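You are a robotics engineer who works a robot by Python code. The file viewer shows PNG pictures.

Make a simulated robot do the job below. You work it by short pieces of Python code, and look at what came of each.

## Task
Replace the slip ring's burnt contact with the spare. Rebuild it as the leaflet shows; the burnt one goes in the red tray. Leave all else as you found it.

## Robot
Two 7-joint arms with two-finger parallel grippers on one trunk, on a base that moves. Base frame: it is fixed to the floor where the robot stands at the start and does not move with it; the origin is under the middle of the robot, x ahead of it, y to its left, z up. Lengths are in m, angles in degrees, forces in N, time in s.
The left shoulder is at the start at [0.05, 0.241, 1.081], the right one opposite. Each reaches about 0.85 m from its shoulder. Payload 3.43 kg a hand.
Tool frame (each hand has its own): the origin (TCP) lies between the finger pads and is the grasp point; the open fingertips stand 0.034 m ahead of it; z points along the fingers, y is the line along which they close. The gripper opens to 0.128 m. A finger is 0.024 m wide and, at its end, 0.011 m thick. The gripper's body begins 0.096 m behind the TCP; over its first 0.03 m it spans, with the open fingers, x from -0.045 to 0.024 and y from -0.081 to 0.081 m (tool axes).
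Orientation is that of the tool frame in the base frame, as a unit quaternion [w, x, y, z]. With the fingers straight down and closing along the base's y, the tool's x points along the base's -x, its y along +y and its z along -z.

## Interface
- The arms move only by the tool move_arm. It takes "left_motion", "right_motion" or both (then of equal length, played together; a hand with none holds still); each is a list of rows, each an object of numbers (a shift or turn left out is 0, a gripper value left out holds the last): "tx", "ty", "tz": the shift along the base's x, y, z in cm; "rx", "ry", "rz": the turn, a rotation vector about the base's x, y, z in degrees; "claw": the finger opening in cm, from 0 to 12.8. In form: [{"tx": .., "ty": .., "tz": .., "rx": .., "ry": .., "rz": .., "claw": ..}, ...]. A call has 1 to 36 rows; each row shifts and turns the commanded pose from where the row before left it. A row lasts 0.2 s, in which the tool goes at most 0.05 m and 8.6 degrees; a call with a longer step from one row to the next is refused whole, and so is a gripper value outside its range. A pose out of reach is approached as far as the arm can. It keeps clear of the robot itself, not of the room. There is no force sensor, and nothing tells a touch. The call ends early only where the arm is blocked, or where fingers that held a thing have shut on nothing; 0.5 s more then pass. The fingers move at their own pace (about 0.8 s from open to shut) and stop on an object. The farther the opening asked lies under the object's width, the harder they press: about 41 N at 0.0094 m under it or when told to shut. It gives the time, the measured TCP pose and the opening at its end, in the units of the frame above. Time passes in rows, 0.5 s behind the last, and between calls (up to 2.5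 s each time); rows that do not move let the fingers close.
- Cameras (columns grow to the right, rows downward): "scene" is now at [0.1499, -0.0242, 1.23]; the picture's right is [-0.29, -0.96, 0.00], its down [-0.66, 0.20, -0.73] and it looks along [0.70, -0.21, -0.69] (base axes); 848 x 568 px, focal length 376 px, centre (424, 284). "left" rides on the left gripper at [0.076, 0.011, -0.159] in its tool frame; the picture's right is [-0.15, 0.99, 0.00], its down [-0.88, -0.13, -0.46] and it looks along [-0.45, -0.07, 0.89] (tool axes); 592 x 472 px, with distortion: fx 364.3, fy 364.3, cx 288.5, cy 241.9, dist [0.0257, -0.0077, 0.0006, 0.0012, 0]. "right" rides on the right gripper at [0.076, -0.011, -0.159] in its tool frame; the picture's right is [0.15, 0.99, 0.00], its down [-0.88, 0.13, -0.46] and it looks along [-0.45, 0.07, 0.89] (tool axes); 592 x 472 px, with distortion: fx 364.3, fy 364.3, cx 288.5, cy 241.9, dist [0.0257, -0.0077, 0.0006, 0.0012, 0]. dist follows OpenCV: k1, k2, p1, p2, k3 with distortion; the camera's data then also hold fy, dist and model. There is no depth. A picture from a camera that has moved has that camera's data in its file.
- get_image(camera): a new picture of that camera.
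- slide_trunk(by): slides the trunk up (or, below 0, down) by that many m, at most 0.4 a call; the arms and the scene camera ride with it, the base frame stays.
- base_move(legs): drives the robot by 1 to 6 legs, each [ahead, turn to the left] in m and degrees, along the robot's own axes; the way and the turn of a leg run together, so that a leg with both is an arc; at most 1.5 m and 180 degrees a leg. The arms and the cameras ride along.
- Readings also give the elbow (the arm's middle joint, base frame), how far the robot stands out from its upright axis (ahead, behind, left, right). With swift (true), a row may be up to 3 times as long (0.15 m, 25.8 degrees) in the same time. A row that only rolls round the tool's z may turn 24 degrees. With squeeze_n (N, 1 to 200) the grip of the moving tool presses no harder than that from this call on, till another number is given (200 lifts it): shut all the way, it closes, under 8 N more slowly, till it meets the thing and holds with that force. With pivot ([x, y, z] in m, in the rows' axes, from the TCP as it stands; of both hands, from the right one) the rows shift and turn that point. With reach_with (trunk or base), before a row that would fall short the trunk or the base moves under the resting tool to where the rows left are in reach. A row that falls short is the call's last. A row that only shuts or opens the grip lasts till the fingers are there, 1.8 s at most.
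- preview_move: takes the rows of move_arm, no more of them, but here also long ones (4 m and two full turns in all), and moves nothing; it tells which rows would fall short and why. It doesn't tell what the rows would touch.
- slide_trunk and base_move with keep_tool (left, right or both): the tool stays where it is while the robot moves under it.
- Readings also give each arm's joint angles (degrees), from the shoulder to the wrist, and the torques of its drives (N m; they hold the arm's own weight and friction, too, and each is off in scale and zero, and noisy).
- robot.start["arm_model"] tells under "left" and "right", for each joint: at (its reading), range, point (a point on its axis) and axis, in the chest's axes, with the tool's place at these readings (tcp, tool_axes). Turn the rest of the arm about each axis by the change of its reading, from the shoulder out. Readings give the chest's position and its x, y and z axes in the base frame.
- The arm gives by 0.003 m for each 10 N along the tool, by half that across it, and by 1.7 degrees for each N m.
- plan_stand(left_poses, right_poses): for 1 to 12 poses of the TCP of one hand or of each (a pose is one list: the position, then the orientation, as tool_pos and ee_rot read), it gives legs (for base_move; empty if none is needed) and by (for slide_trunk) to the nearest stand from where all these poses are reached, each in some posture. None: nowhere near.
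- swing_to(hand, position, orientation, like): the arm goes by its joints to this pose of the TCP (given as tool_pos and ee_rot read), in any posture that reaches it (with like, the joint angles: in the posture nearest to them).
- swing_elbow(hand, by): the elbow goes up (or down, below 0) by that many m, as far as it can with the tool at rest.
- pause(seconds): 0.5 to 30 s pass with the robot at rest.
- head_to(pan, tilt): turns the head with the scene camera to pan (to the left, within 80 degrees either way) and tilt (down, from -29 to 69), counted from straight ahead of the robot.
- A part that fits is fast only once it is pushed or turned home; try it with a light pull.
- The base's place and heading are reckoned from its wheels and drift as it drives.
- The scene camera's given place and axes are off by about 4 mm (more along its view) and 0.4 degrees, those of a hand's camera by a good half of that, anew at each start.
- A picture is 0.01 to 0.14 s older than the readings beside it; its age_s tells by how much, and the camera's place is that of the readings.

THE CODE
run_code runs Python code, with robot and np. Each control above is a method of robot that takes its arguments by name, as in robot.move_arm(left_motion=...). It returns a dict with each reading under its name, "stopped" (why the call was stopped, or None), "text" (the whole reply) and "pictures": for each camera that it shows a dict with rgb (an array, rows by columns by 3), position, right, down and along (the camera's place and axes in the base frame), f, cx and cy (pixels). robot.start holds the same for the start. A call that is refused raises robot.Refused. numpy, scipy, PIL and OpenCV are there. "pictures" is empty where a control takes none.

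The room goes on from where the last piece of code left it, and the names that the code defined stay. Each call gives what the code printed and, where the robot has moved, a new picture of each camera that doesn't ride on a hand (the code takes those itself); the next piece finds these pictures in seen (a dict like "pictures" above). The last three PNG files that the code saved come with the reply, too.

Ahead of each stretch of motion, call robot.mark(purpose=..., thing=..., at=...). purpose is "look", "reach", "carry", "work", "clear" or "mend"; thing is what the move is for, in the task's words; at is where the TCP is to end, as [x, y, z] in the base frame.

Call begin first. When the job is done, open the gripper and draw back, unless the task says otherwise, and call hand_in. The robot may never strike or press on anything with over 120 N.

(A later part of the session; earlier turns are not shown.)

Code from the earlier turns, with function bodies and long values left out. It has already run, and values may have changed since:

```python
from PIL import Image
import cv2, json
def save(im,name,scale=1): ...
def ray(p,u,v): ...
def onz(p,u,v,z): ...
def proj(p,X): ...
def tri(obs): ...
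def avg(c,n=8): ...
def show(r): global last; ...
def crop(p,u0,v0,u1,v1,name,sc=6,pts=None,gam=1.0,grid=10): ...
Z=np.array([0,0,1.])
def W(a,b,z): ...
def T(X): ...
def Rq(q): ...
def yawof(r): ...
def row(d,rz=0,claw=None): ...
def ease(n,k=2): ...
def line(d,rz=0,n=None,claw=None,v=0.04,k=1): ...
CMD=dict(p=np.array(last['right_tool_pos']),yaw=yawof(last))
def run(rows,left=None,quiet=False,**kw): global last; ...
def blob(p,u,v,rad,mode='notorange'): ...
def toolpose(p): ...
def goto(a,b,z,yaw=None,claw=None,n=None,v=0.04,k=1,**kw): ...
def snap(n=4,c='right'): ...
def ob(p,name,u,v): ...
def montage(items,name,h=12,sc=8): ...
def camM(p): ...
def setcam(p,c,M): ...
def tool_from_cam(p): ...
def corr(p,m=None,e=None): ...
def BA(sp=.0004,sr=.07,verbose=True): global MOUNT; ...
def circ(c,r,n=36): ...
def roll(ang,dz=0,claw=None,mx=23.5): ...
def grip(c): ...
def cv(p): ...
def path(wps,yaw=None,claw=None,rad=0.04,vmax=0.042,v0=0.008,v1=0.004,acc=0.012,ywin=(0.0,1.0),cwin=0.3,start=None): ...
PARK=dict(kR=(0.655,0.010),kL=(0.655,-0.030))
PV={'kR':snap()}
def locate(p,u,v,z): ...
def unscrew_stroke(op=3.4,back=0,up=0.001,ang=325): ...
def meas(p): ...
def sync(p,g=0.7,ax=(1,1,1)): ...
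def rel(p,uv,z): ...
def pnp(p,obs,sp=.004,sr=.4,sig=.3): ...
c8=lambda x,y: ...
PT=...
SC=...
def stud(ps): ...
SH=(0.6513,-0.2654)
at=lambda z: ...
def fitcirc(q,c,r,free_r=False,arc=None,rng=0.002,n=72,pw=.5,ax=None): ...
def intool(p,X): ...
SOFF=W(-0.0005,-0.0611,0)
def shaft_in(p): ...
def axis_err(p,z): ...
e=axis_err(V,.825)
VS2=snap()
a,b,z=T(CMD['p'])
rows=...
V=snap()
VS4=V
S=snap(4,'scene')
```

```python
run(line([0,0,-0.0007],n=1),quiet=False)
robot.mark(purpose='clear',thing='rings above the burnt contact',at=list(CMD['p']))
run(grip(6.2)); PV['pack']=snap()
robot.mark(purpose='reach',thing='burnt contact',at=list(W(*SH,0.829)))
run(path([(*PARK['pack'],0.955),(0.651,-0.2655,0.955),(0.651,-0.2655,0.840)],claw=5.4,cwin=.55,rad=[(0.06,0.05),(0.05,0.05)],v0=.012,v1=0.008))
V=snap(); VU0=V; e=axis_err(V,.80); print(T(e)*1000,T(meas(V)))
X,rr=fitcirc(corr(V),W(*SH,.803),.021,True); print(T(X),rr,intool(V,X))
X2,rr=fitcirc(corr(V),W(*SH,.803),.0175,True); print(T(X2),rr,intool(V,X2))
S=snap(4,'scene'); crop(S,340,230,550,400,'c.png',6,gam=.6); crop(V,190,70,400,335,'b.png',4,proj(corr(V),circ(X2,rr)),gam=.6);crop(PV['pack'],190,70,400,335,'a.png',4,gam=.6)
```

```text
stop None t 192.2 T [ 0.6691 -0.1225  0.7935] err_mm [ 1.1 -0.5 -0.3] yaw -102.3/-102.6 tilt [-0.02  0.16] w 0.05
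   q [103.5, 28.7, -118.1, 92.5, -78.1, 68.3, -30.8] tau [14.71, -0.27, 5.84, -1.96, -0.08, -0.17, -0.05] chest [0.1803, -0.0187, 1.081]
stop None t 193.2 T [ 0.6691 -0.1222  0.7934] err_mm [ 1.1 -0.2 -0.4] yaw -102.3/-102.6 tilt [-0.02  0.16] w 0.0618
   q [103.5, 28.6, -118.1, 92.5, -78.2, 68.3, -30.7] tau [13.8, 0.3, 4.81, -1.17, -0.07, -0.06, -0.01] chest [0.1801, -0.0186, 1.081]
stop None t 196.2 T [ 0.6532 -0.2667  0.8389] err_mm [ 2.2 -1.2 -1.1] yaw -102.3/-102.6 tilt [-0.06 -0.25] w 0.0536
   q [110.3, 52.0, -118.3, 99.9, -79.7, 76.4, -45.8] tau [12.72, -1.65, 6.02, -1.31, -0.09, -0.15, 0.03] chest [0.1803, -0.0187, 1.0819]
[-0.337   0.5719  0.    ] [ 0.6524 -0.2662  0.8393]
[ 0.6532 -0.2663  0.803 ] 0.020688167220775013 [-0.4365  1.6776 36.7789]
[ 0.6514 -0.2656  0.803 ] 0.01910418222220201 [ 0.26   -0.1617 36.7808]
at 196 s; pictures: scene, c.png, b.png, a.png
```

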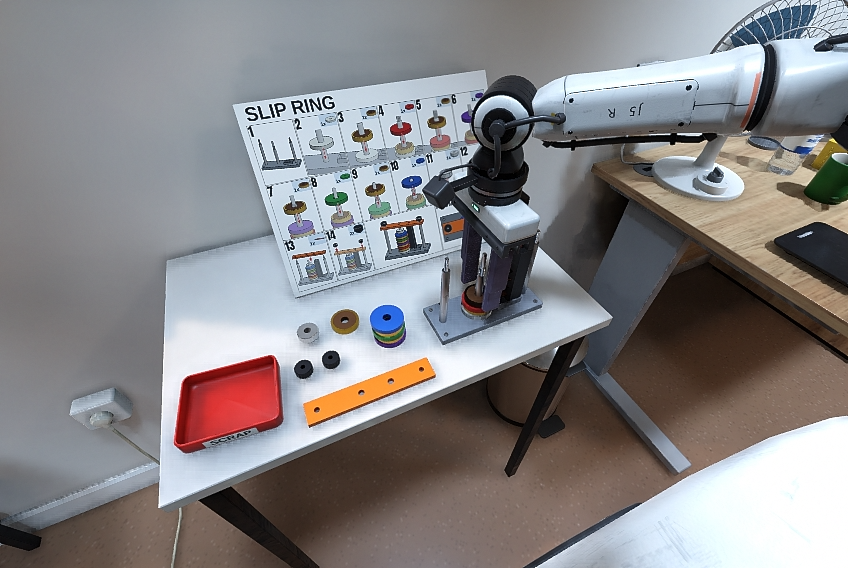

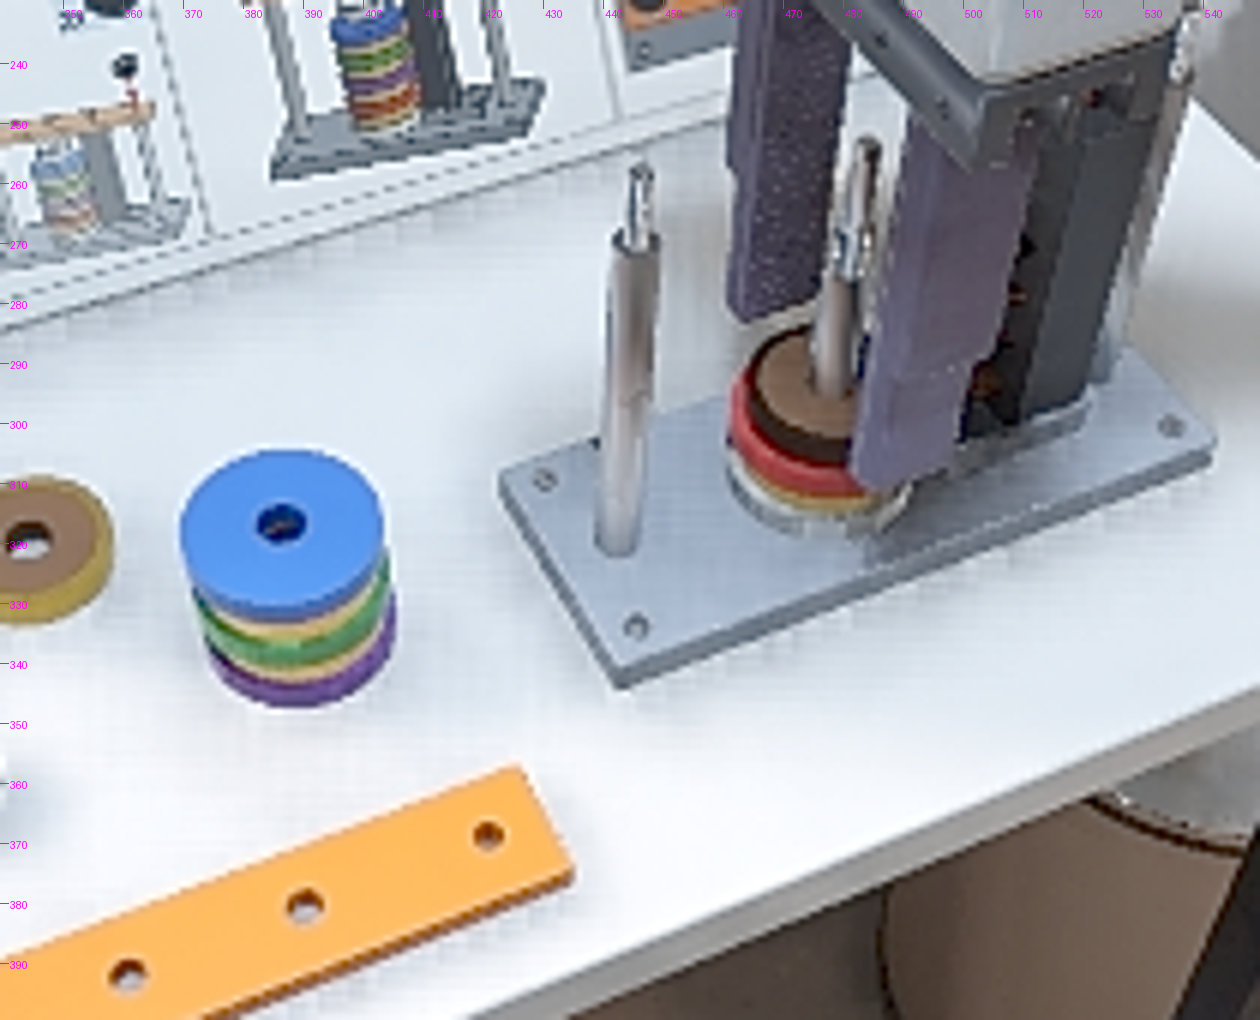

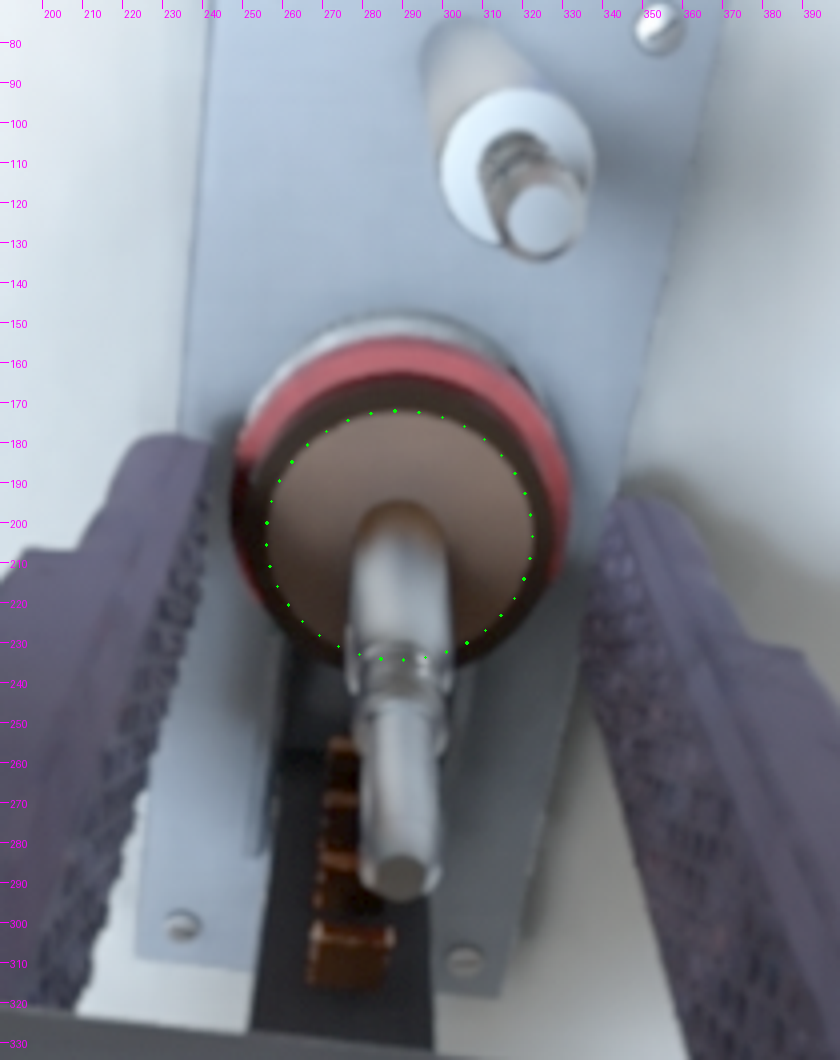

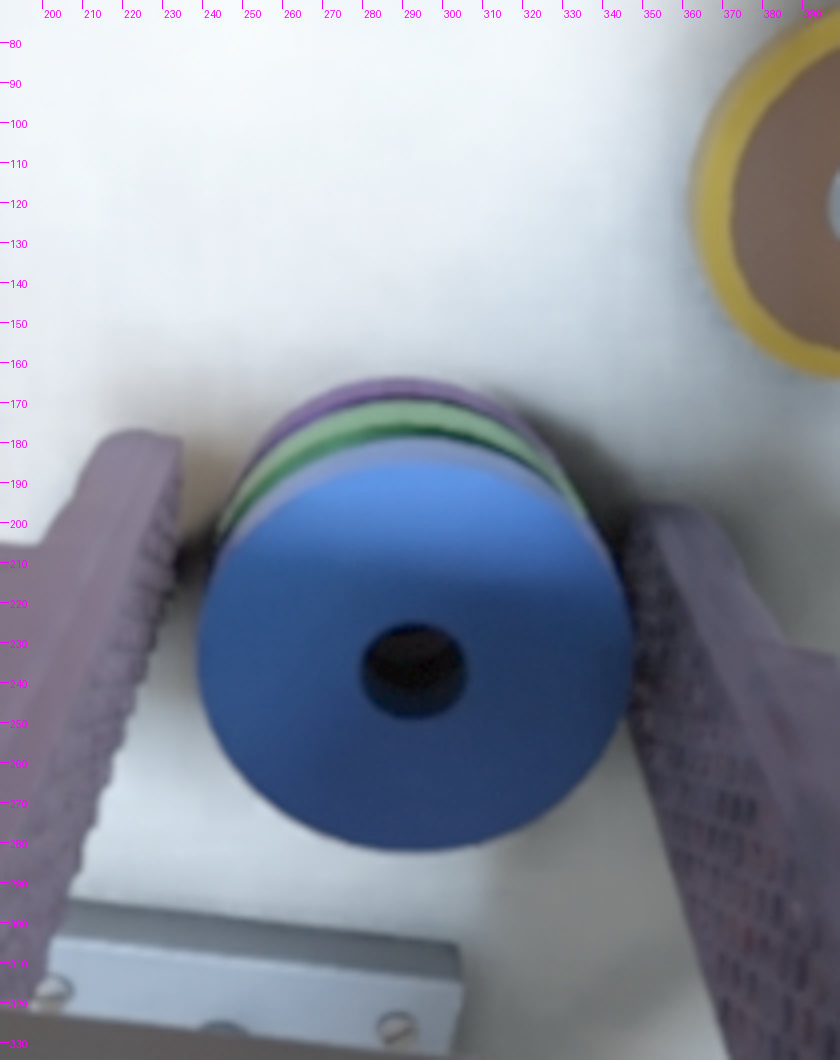

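```python
S_pack0=S
sync(V,.7)
run(line(e+Z*(0.8295-CMD['p'][2]),n=2)+grip(0)); VU1=snap()
X2,rr=fitcirc(corr(VU1),W(*SH,.803),.019,True); print(T(X2),rr,intool(VU1,X2),T(axis_err(VU1,.80))*1000,T(meas(VU1)))
for p in [VS4,PV['pack']]:
    q=corr(p)
    for r0 in [.025,.00625]:
        X,rr=fitcirc(q,W(*PARK['pack'],.804),r0,True,rng=.005,arc=[(160,380)] if r0>.01 else None); print(intool(p,X),rr)
S=snap(4,'scene'); 
Image.fromarray(np.hstack([cv2.resize(s['rgb'][295:355,360:415],None,fx=10,fy=10,interpolation=cv2.INTER_CUBIC) for s in [S_pack0,S]])).save('a.png')
print('tray',[T(onz(SC,*uv,.78)) for uv in [(184,378),(276,354),(283,418),(174,447)]])
```

```text
sync [ 1.4338 -0.7323 -0.6595]
stop None t 198.3 T [ 0.6512 -0.266   0.8303] err_mm [-0.4 -0.6  0.8] yaw -102.3/-102.6 tilt [-0.06 -0.25] w 0.0489
   q [110.4, 51.6, -120.2, 100.2, -79.9, 74.5, -45.5] tau [12.87, -1.53, 5.94, -1.29, -0.04, -0.04, 0.0] chest [0.1803, -0.0187, 1.0817]
[ 0.6512 -0.2663  0.803 ] 0.019269883243560815 [-1.1175  0.5599 28.0589] [ 0.6597 -0.227   0.    ] [ 0.6509 -0.2656  0.8307]
[-0.6189  0.3643 -9.7377] 0.02550135449006527
[-1.0674  0.2547 -9.7391] 0.00632560919623107
[ 2.894   1.0228 -9.7731] 0.02490620938450333
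[ 2.5399  0.957  -9.774 ] 0.006135893882680352
tray [array([0.7026, 0.1632, 0.78  ]), array([0.6893, 0.044 , 0.78  ]), array([0.5887, 0.0531, 0.78  ]), array([0.6072, 0.1761, 0.78  ])]
at 198 s; pictures: scene, a.png
```

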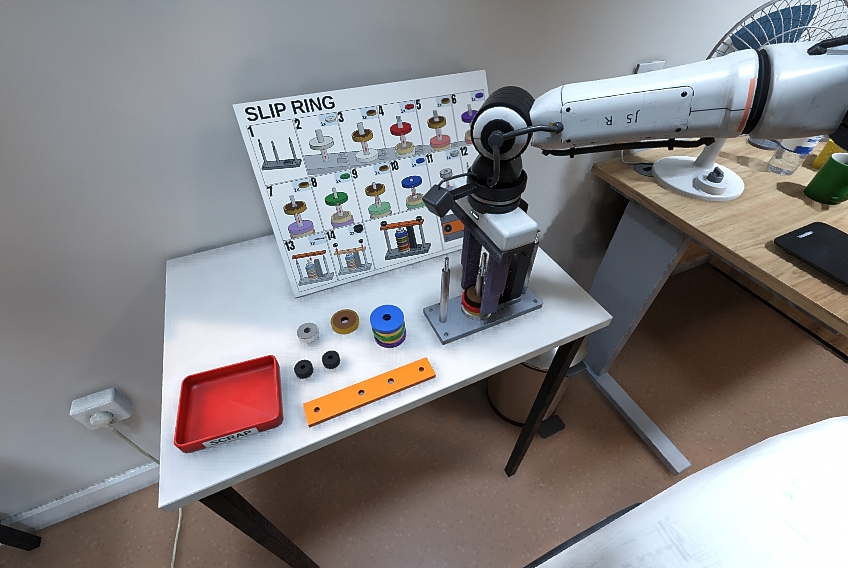

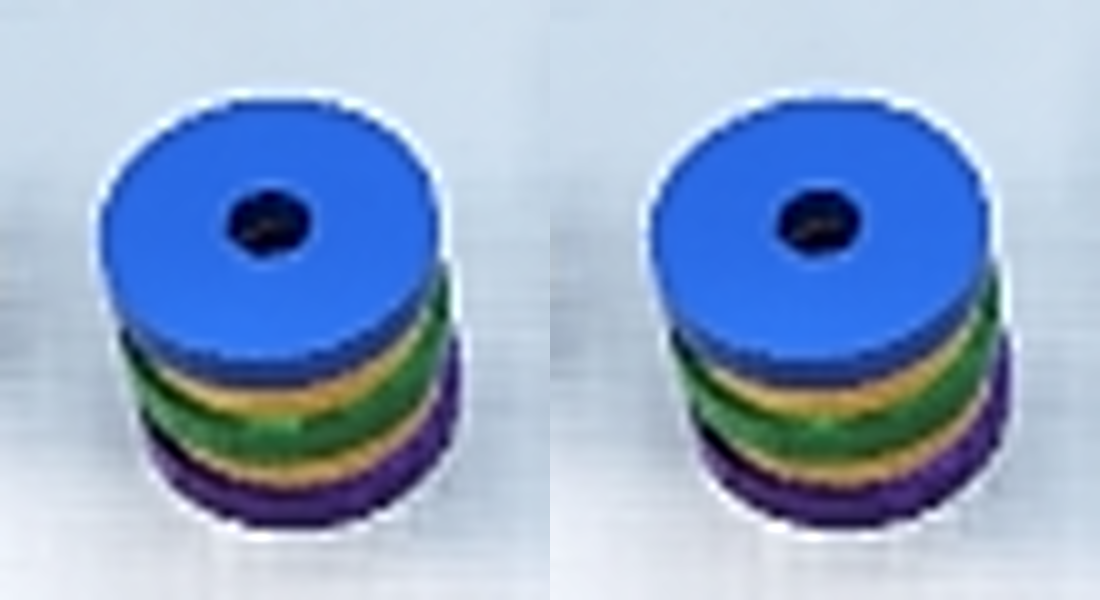

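```python
robot.mark(purpose='mend',thing='burnt contact',at=list(W(*SH,0.8325)))
run(grip(5.4)+line(W(0.0004,0,0.0025),n=1)+grip(0)); VU1=snap()
X2,rr=fitcirc(corr(VU1),W(*SH,.806),.019,True); print(T(X2),rr,intool(VU1,X2),T(axis_err(VU1,.80))*1000,T(meas(VU1)))
crop(VU1,190,70,400,335,'b.png',4,proj(corr(VU1),circ(X2,rr)),gam=.6)
```

```text
stop None t 200.4 T [ 0.6508 -0.2665  0.8323] err_mm [-1.2 -1.1  0.3] yaw -102.3/-102.6 tilt [-0.06 -0.25] w 0.0432
   q [110.5, 51.6, -120.0, 100.1, -79.7, 74.8, -45.7] tau [12.84, -2.05, 5.83, -1.31, -0.05, -0.05, -0.02] chest [0.1803, -0.0187, 1.0818]
[ 0.6509 -0.2642  0.806 ] 0.01886623550226849 [ 0.7751  0.1914 26.5193] [0.3215 0.3996 0.    ] [ 0.6508 -0.2657  0.8324]
at 200 s; pictures: scene, b.png
```

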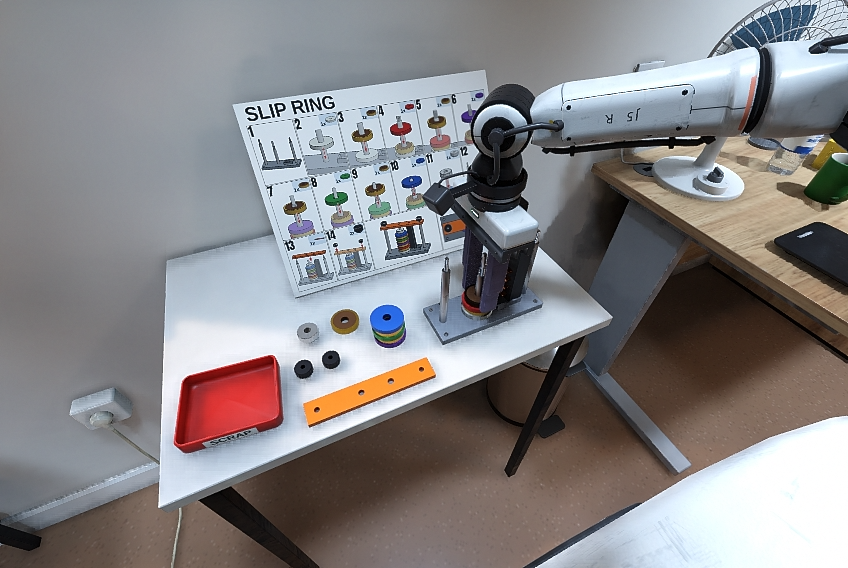

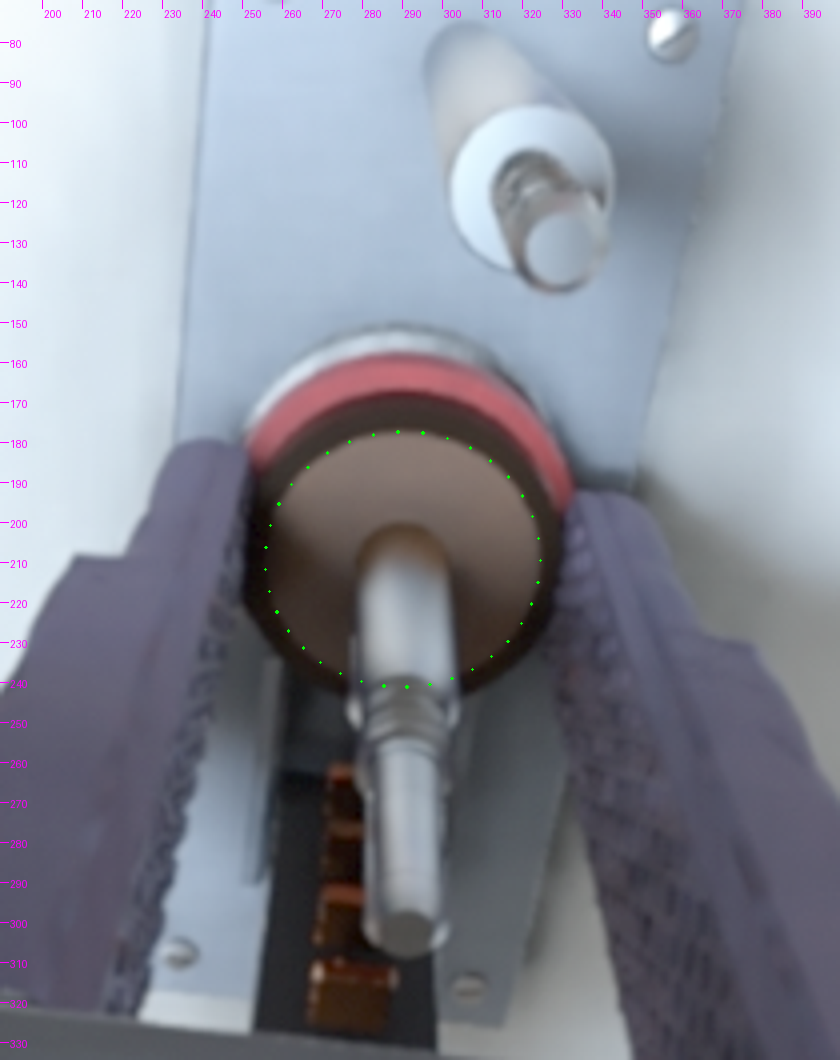

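```python
q=corr(PV['kR'])
for uv in [(163,90),(170,5),(378,145),(428,5),(250,143)]: print(T(onz(q,*uv,.782)))
a,b,z=T(CMD['p'])
rows=path([(a,b,0.96),(0.645,0.102,0.96),(0.645,0.102,0.8005)],rad=[(0.025,0.05),(0.14,0.11)],vmax=0.04,acc=0.008,yaw=-110,ywin=(.3,.8))
print(len(rows),robot.preview_move(right_motion=rows)['text'])
```

```text
[0.59   0.0641 0.782 ]
[0.5931 0.0968 0.782 ]
[0.6916 0.0549 0.782 ]
[0.6968 0.1123 0.782 ]
[0.6308 0.0468 0.782 ]
22 every row is in reach
at 200 s; pictures: scene
```

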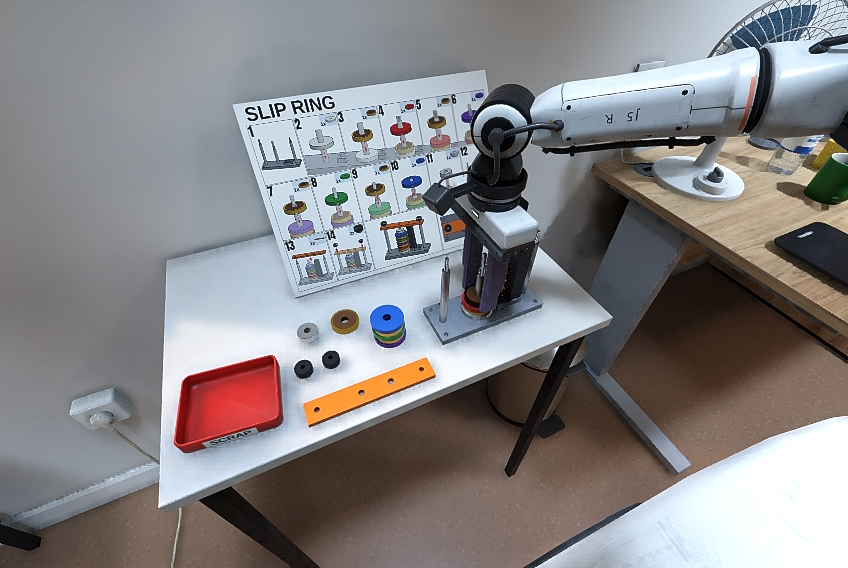

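```python
robot.mark(purpose='carry',thing='burnt contact',at=list(W(0.645,0.102,0.7995)))
run(path([(a,b,0.96),(0.645,0.102,0.96),(0.645,0.102,0.7995)],rad=[(0.025,0.05),(0.14,0.11)],vmax=0.04,acc=0.008))
V=snap(); print(T(meas(V))); save(V['rgb'],'a.png',2)
S=snap(4,'scene'); crop(S,340,230,550,400,'c.png',6,gam=.6)
```

```text
stop None t 205.3 T [0.645  0.1022 0.7992] err_mm [ 0.   0.2 -0.3] yaw -102.3/-102.6 tilt [-0.06 -0.25] w 0.0432
   q [100.5, -7.7, -114.2, 68.4, -69.9, 71.0, -19.0] tau [15.25, 1.81, 5.11, -2.01, -0.12, -0.22, 0.01] chest [0.1803, -0.0187, 1.0817]
[0.6447 0.1025 0.8004]
at 205 s; pictures: scene, a.png, c.png
```

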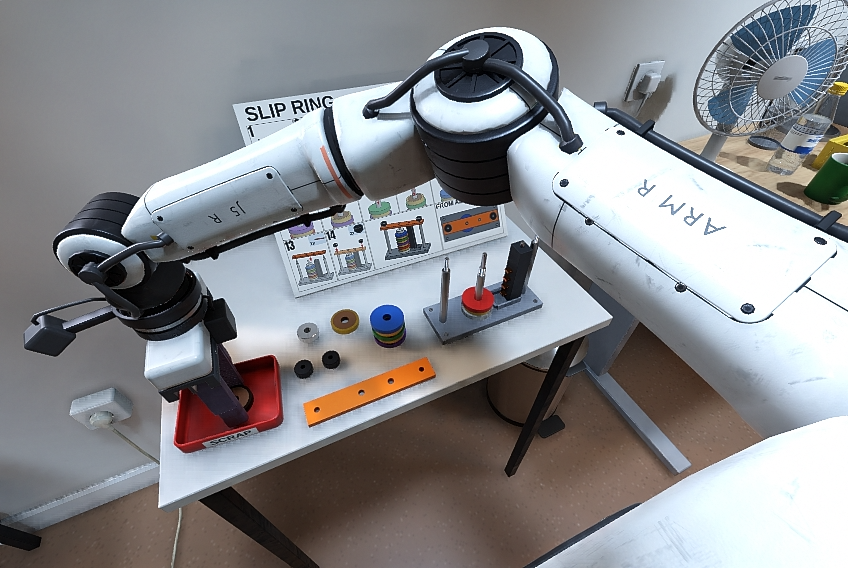

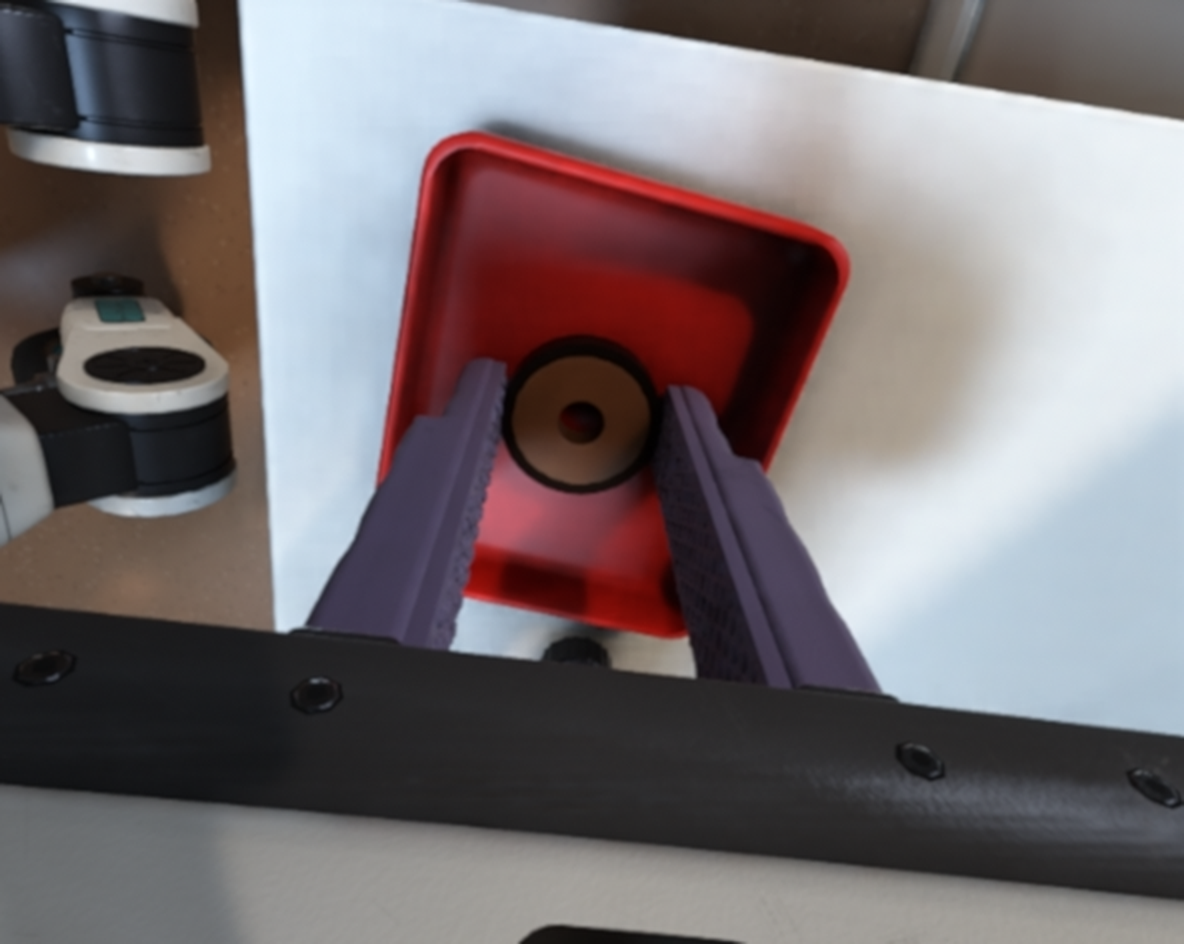

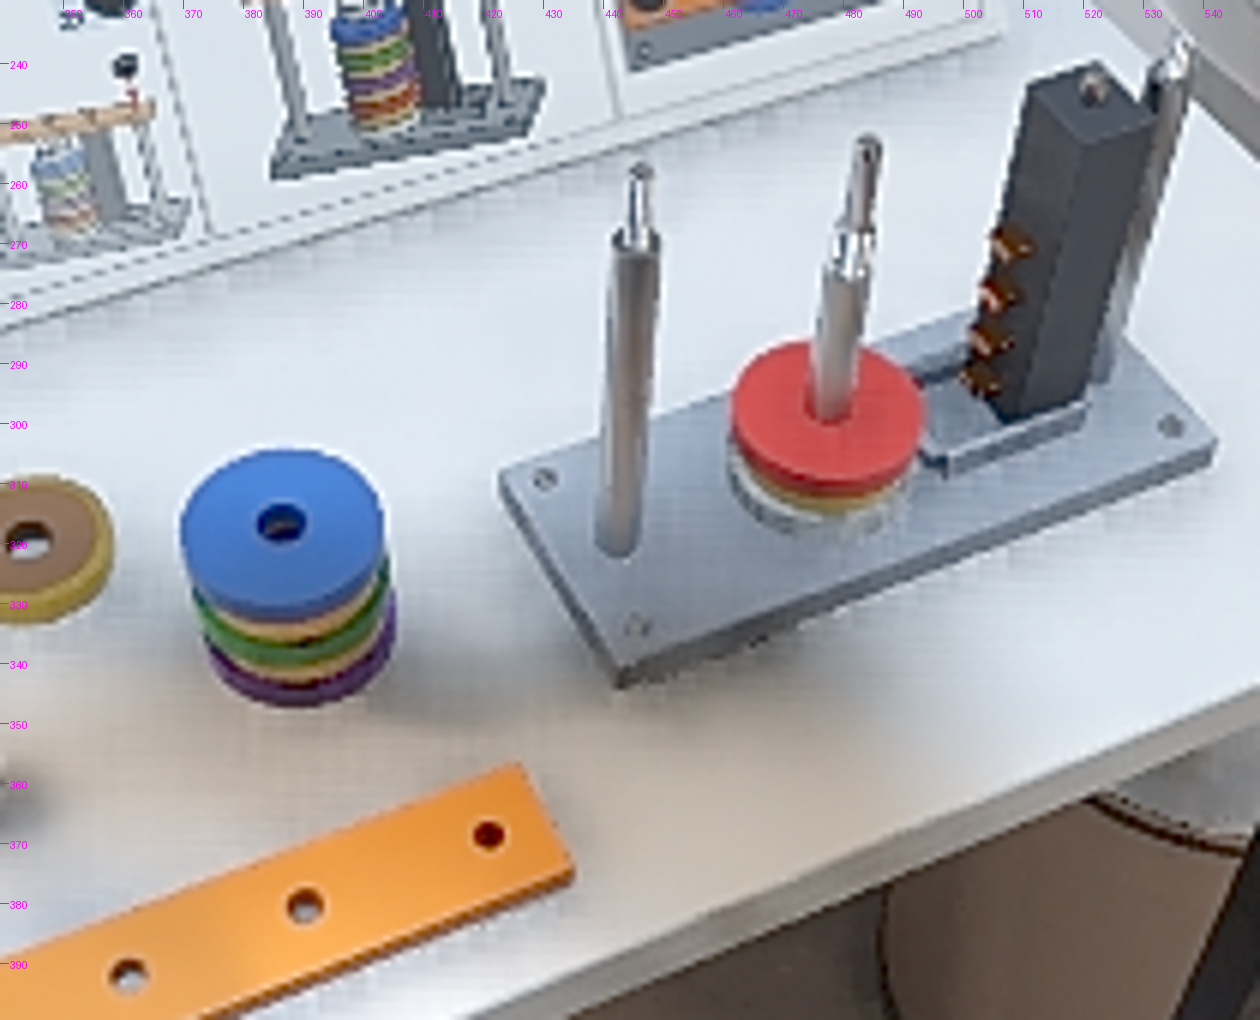

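```python
Xs=[]
for p in [PV['nut'],PV['bar']]:
    X,rr=fitcirc(corr(p),W(0.72,-0.064,.770),.019,True,rng=.005); print(T(X),rr); Xs.append(T(X))
SP=np.mean(Xs,0)[:2]
robot.mark(purpose='clear',thing='burnt contact',at=list(CMD['p']))
run(grip(5.4),quiet=True)
robot.mark(purpose='reach',thing='spare contact',at=list(W(*SP,0.7965)))
run(path([(0.645,0.102,0.865),(*SP,0.865),(*SP,0.810)],claw=5.6,rad=[(0.035,0.05),(0.06,0.045)],v0=.012,v1=0.008))
V=snap(); VP0=V; print(T(meas(V))); save(V['rgb'],'a.png',2)
X,rr=fitcirc(corr(V),W(*SP,.770),.019,True,rng=.004); print(T(X),rr,intool(V,X))
```

```text
[ 0.7174 -0.0656  0.77  ] 0.020127837489917668
[ 0.719  -0.0649  0.77  ] 0.021949077130137943
stop None t 205.8 T [0.6452 0.1022 0.799 ] err_mm [ 0.2  0.2 -0.5] yaw -102.3/-102.6 tilt [-0.06 -0.25] w 0.0538
stop None t 208.5 T [ 0.7158 -0.0649  0.8096] err_mm [-2.4  0.4 -0.4] yaw -102.8/-102.6 tilt [0.07 0.09] w 0.057
   q [102.4, 15.0, -117.1, 74.3, -71.2, 71.0, -35.7] tau [16.87, 1.23, 5.13, -1.89, -0.17, -0.16, -0.02] chest [0.1813, -0.0186, 1.0791]
[ 0.7159 -0.0648  0.8095]
[ 0.7183 -0.0658  0.77  ] 0.01831680746315098 [-1.208   2.3752 39.4833]
at 208 s; pictures: scene, a.png
```

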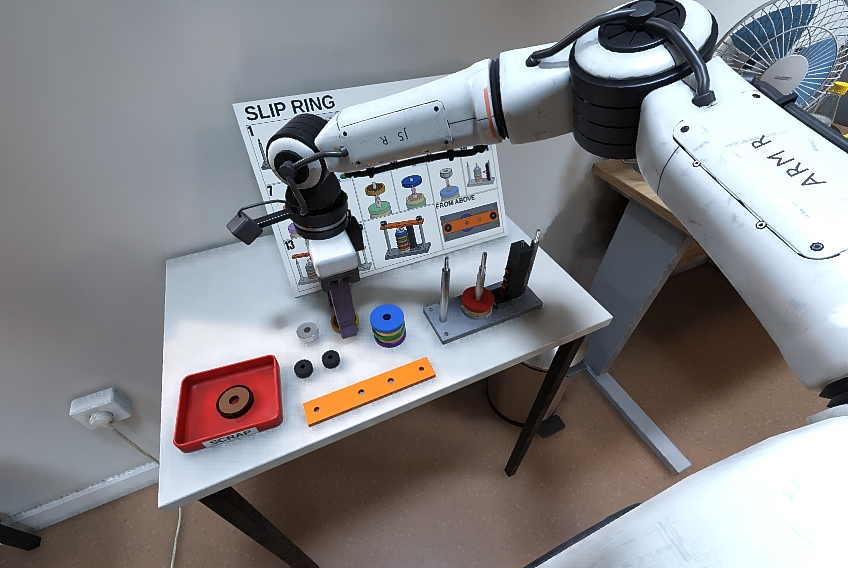

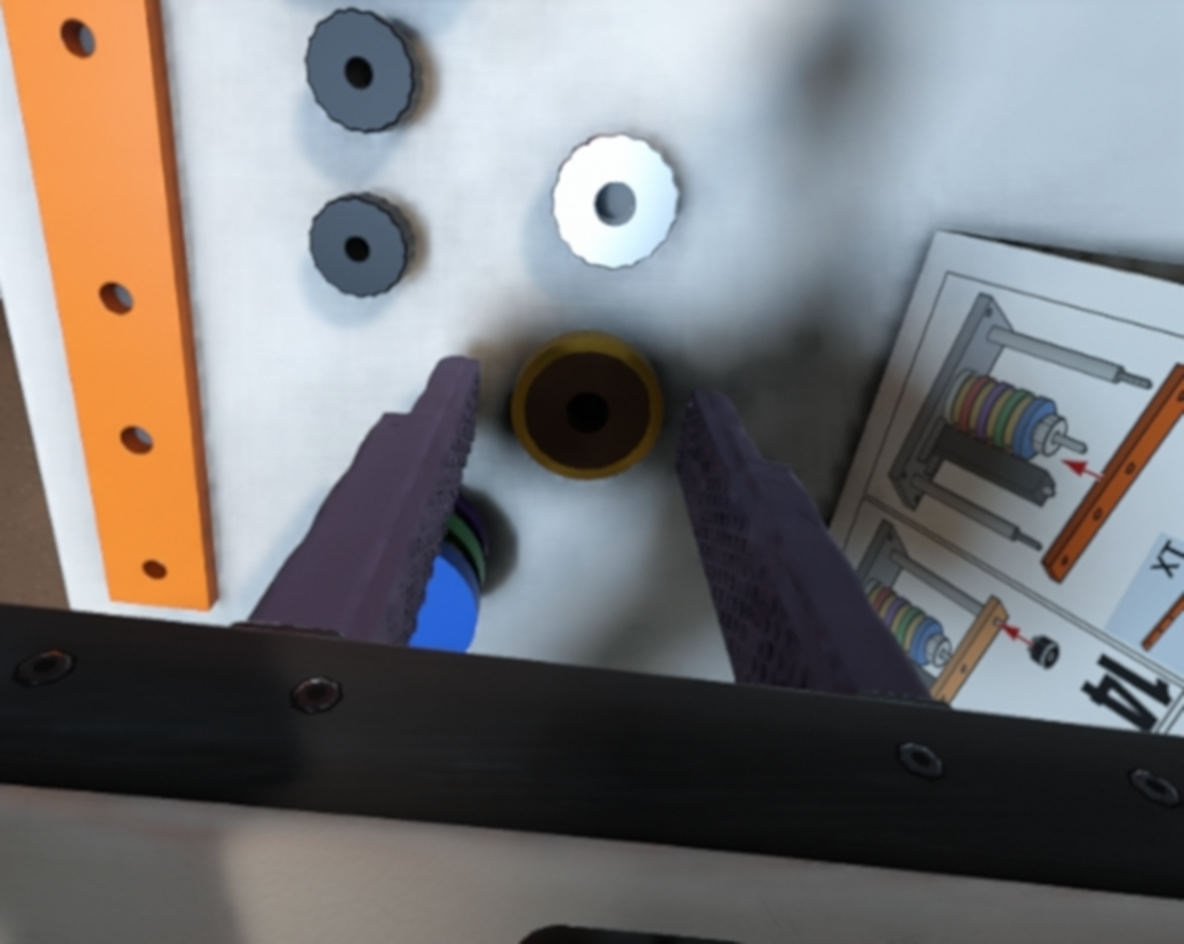

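```python
def off(p,X):
    t,M=tool_from_cam(p); ax=t+M[:,2]*(X[2]-t[2])/M[2,2]; return X-ax
sync(V,.7)
run(line(off(V,X)+Z*(0.796-CMD['p'][2]),n=3)+grip(0)); VP1=snap()
X,rr=fitcirc(corr(VP1),W(*SP,.770),.0186,True,rng=.003); print(T(X),rr,intool(VP1,X),T(meas(VP1)))
assert 0.041<last['right_gripper_width']<0.046
robot.mark(purpose='carry',thing='spare contact',at=list(W(*SH,0.8325)))
a,b,z=T(CMD['p'])
run(path([(a,b,0.96),(*SH,0.96),(*SH,0.927)],rad=[(0.10,0.06),(0.025,0.025)],v0=.012,v1=0.005))
V=snap(); VP2=V; print(T(meas(V)),T(axis_err(V,.888))*1000)
def held(p,zt,r,**kw):
    t,M=tool_from_cam(p); X,rr=fitcirc(corr(p),t+M[:,2]*zt,r,True,ax=(M[:,1],M[:,0]),**kw); print('held',intool(p,X),round(rr*1000,2)); return X
held(V,.026,.0186);held(V,.026,.00625)
crop(V,190,40,400,335,'b.png',4,proj(corr(V),circ(shaft_in(V)-SOFF,.0059,16)),gam=.6)
S=snap(4,'scene'); crop(S,430,210,550,340,'c.png',8,gam=.6)
```

```text
sync [-2.3462  0.4877 -0.4595]
stop None t 210.8 T [ 0.721  -0.0664  0.7971] err_mm [ 2.  -0.2  1.1] yaw -102.8/-102.6 tilt [0.23 0.1 ] w 0.043
   q [100.8, 14.8, -117.5, 73.2, -72.0, 70.0, -36.3] tau [16.55, 0.38, 5.17, -2.1, -0.07, -0.09, -0.04] chest [0.1813, -0.0186, 1.0791]
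[ 0.7195 -0.0669  0.77  ] 0.01839824464151123 [ 0.0086  0.0941 26.5508] [ 0.7201 -0.0667  0.7968]
stop None t 213.9 T [ 0.652  -0.2657  0.9274] err_mm [ 0.7 -0.3  0.4] yaw -102.7/-102.6 tilt [0. 0.] w 0.043
   q [120.5, 51.2, -116.6, 97.7, -71.8, 85.9, -47.7] tau [12.74, -2.01, 6.05, -2.02, -0.06, -0.14, 0.02] chest [0.1817, -0.0186, 1.0809]
[ 0.6521 -0.2655  0.9276] [-0.9196  0.7775  0.    ]
held [ 0.2722  0.0392 26.    ] 18.39
held [ 0.0899  0.0455 26.    ] 6.27
at 214 s; pictures: scene, b.png, c.png
```

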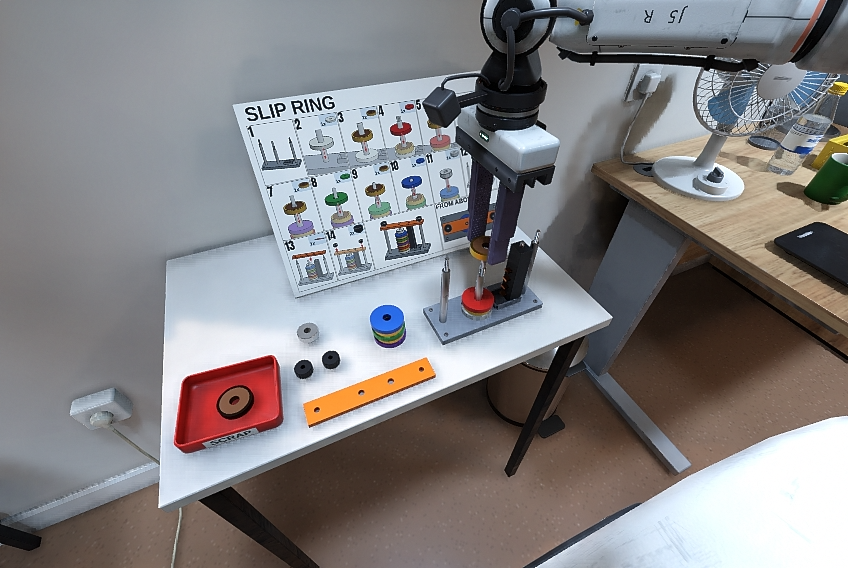

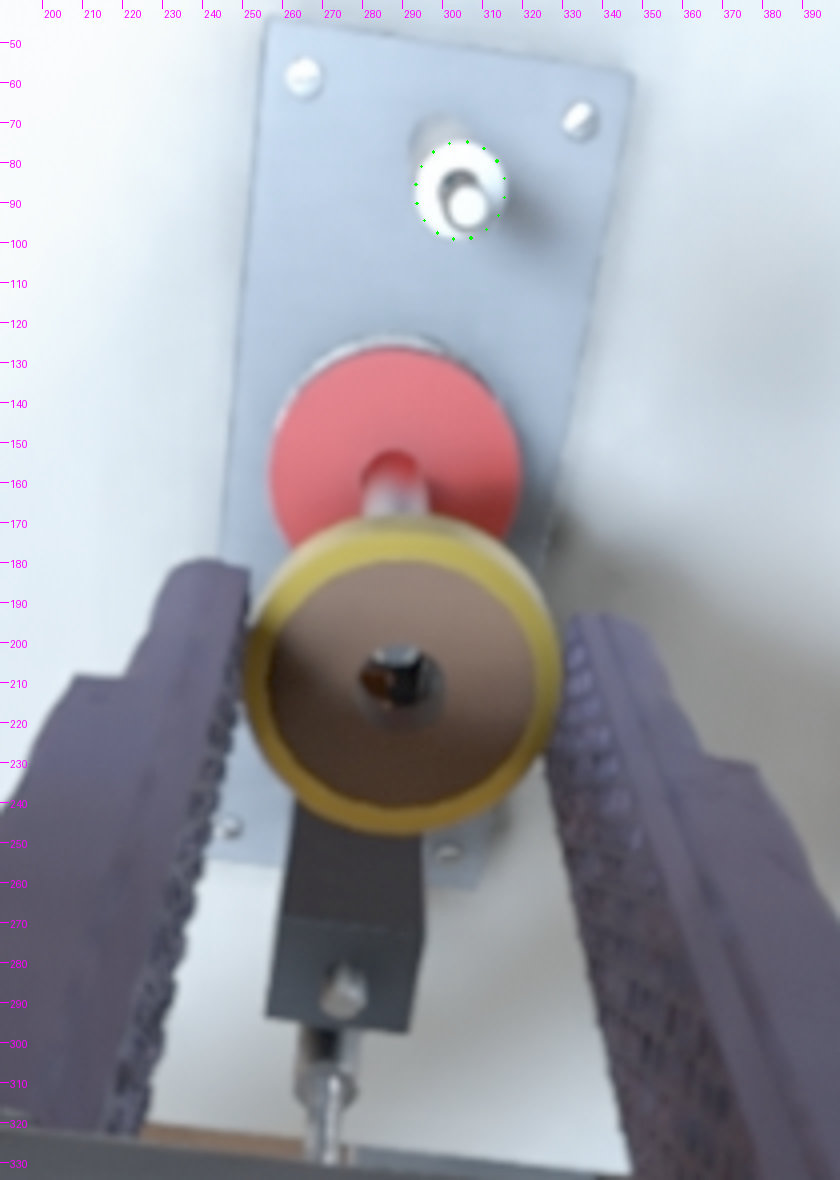

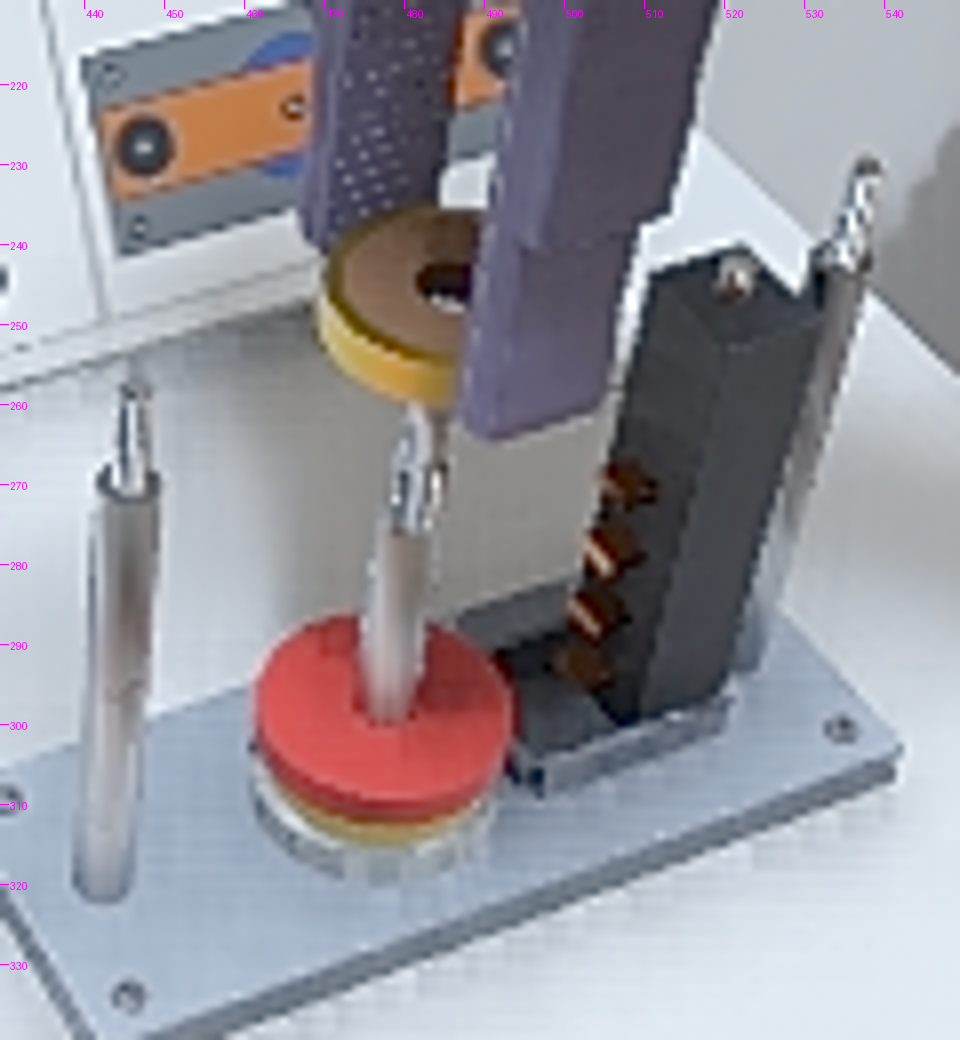

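```python
e=axis_err(V,.888)-W(0.0,0.0002,0); sync(V,.7)
run([row(e*.7+Z*-.003),row(e*.3+Z*-.007),row(Z*-.009),row(Z*-.007),row(Z*-.004),row(Z*-.0035)])
V=snap(); VP3=V; e=axis_err(V,.86)-W(0.0,0.0002,0); ez=meas(V)[2]-CMD['p'][2]; print(T(meas(V)),T(e)*1000,ez)
if ez<0.0018 and last['right_joint torques'][0]>11.3:
    dz=0.8325-CMD['p'][2]; w=np.array([4,7,10,12,12,9,5,2.5]); w=w/w.sum()
    run([row(Z*dz*x+(e*.6 if i==0 else 0)) for i,x in enumerate(w)])
    V=snap(); print(T(meas(V)),T(axis_err(V,.80))*1000)
crop(VP3,190,40,400,335,'a.png',4,gam=.6);crop(V,190,40,400,335,'b.png',4,gam=.6)
S=snap(4,'scene'); crop(S,430,210,550,340,'c.png',8,gam=.6)
```

```text
sync [ 0.8449 -0.1081  0.6175]
stop None t 215.4 T [ 0.651  -0.2654  0.8936] err_mm [ 0.  -0.5 -0.3] yaw -102.7/-102.6 tilt [-0.16 -0.02] w 0.043
   q [117.1, 51.8, -117.6, 99.3, -74.6, 82.1, -46.6] tau [12.88, -1.75, 6.04, -1.41, -0.11, -0.15, 0.01] chest [0.1817, -0.0186, 1.0809]
[ 0.6509 -0.2649  0.8938] [ 0.164  -0.3178  0.    ] -0.00017846266705823233
stop None t 217.3 T [ 0.6518 -0.2642  0.8332] err_mm [0.7 0.9 0.7] yaw -102.7/-102.6 tilt [0. 0.] w 0.043
   q [111.3, 51.3, -120.9, 100.1, -79.1, 74.4, -45.4] tau [12.85, -1.29, 5.55, -0.87, -0.04, -0.12, 0.03] chest [0.1816, -0.0185, 1.0808]
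[ 0.6519 -0.2643  0.8334] [ 0.3046 -0.7474  0.    ]
at 217 s; pictures: scene, a.png, b.png, c.png
```

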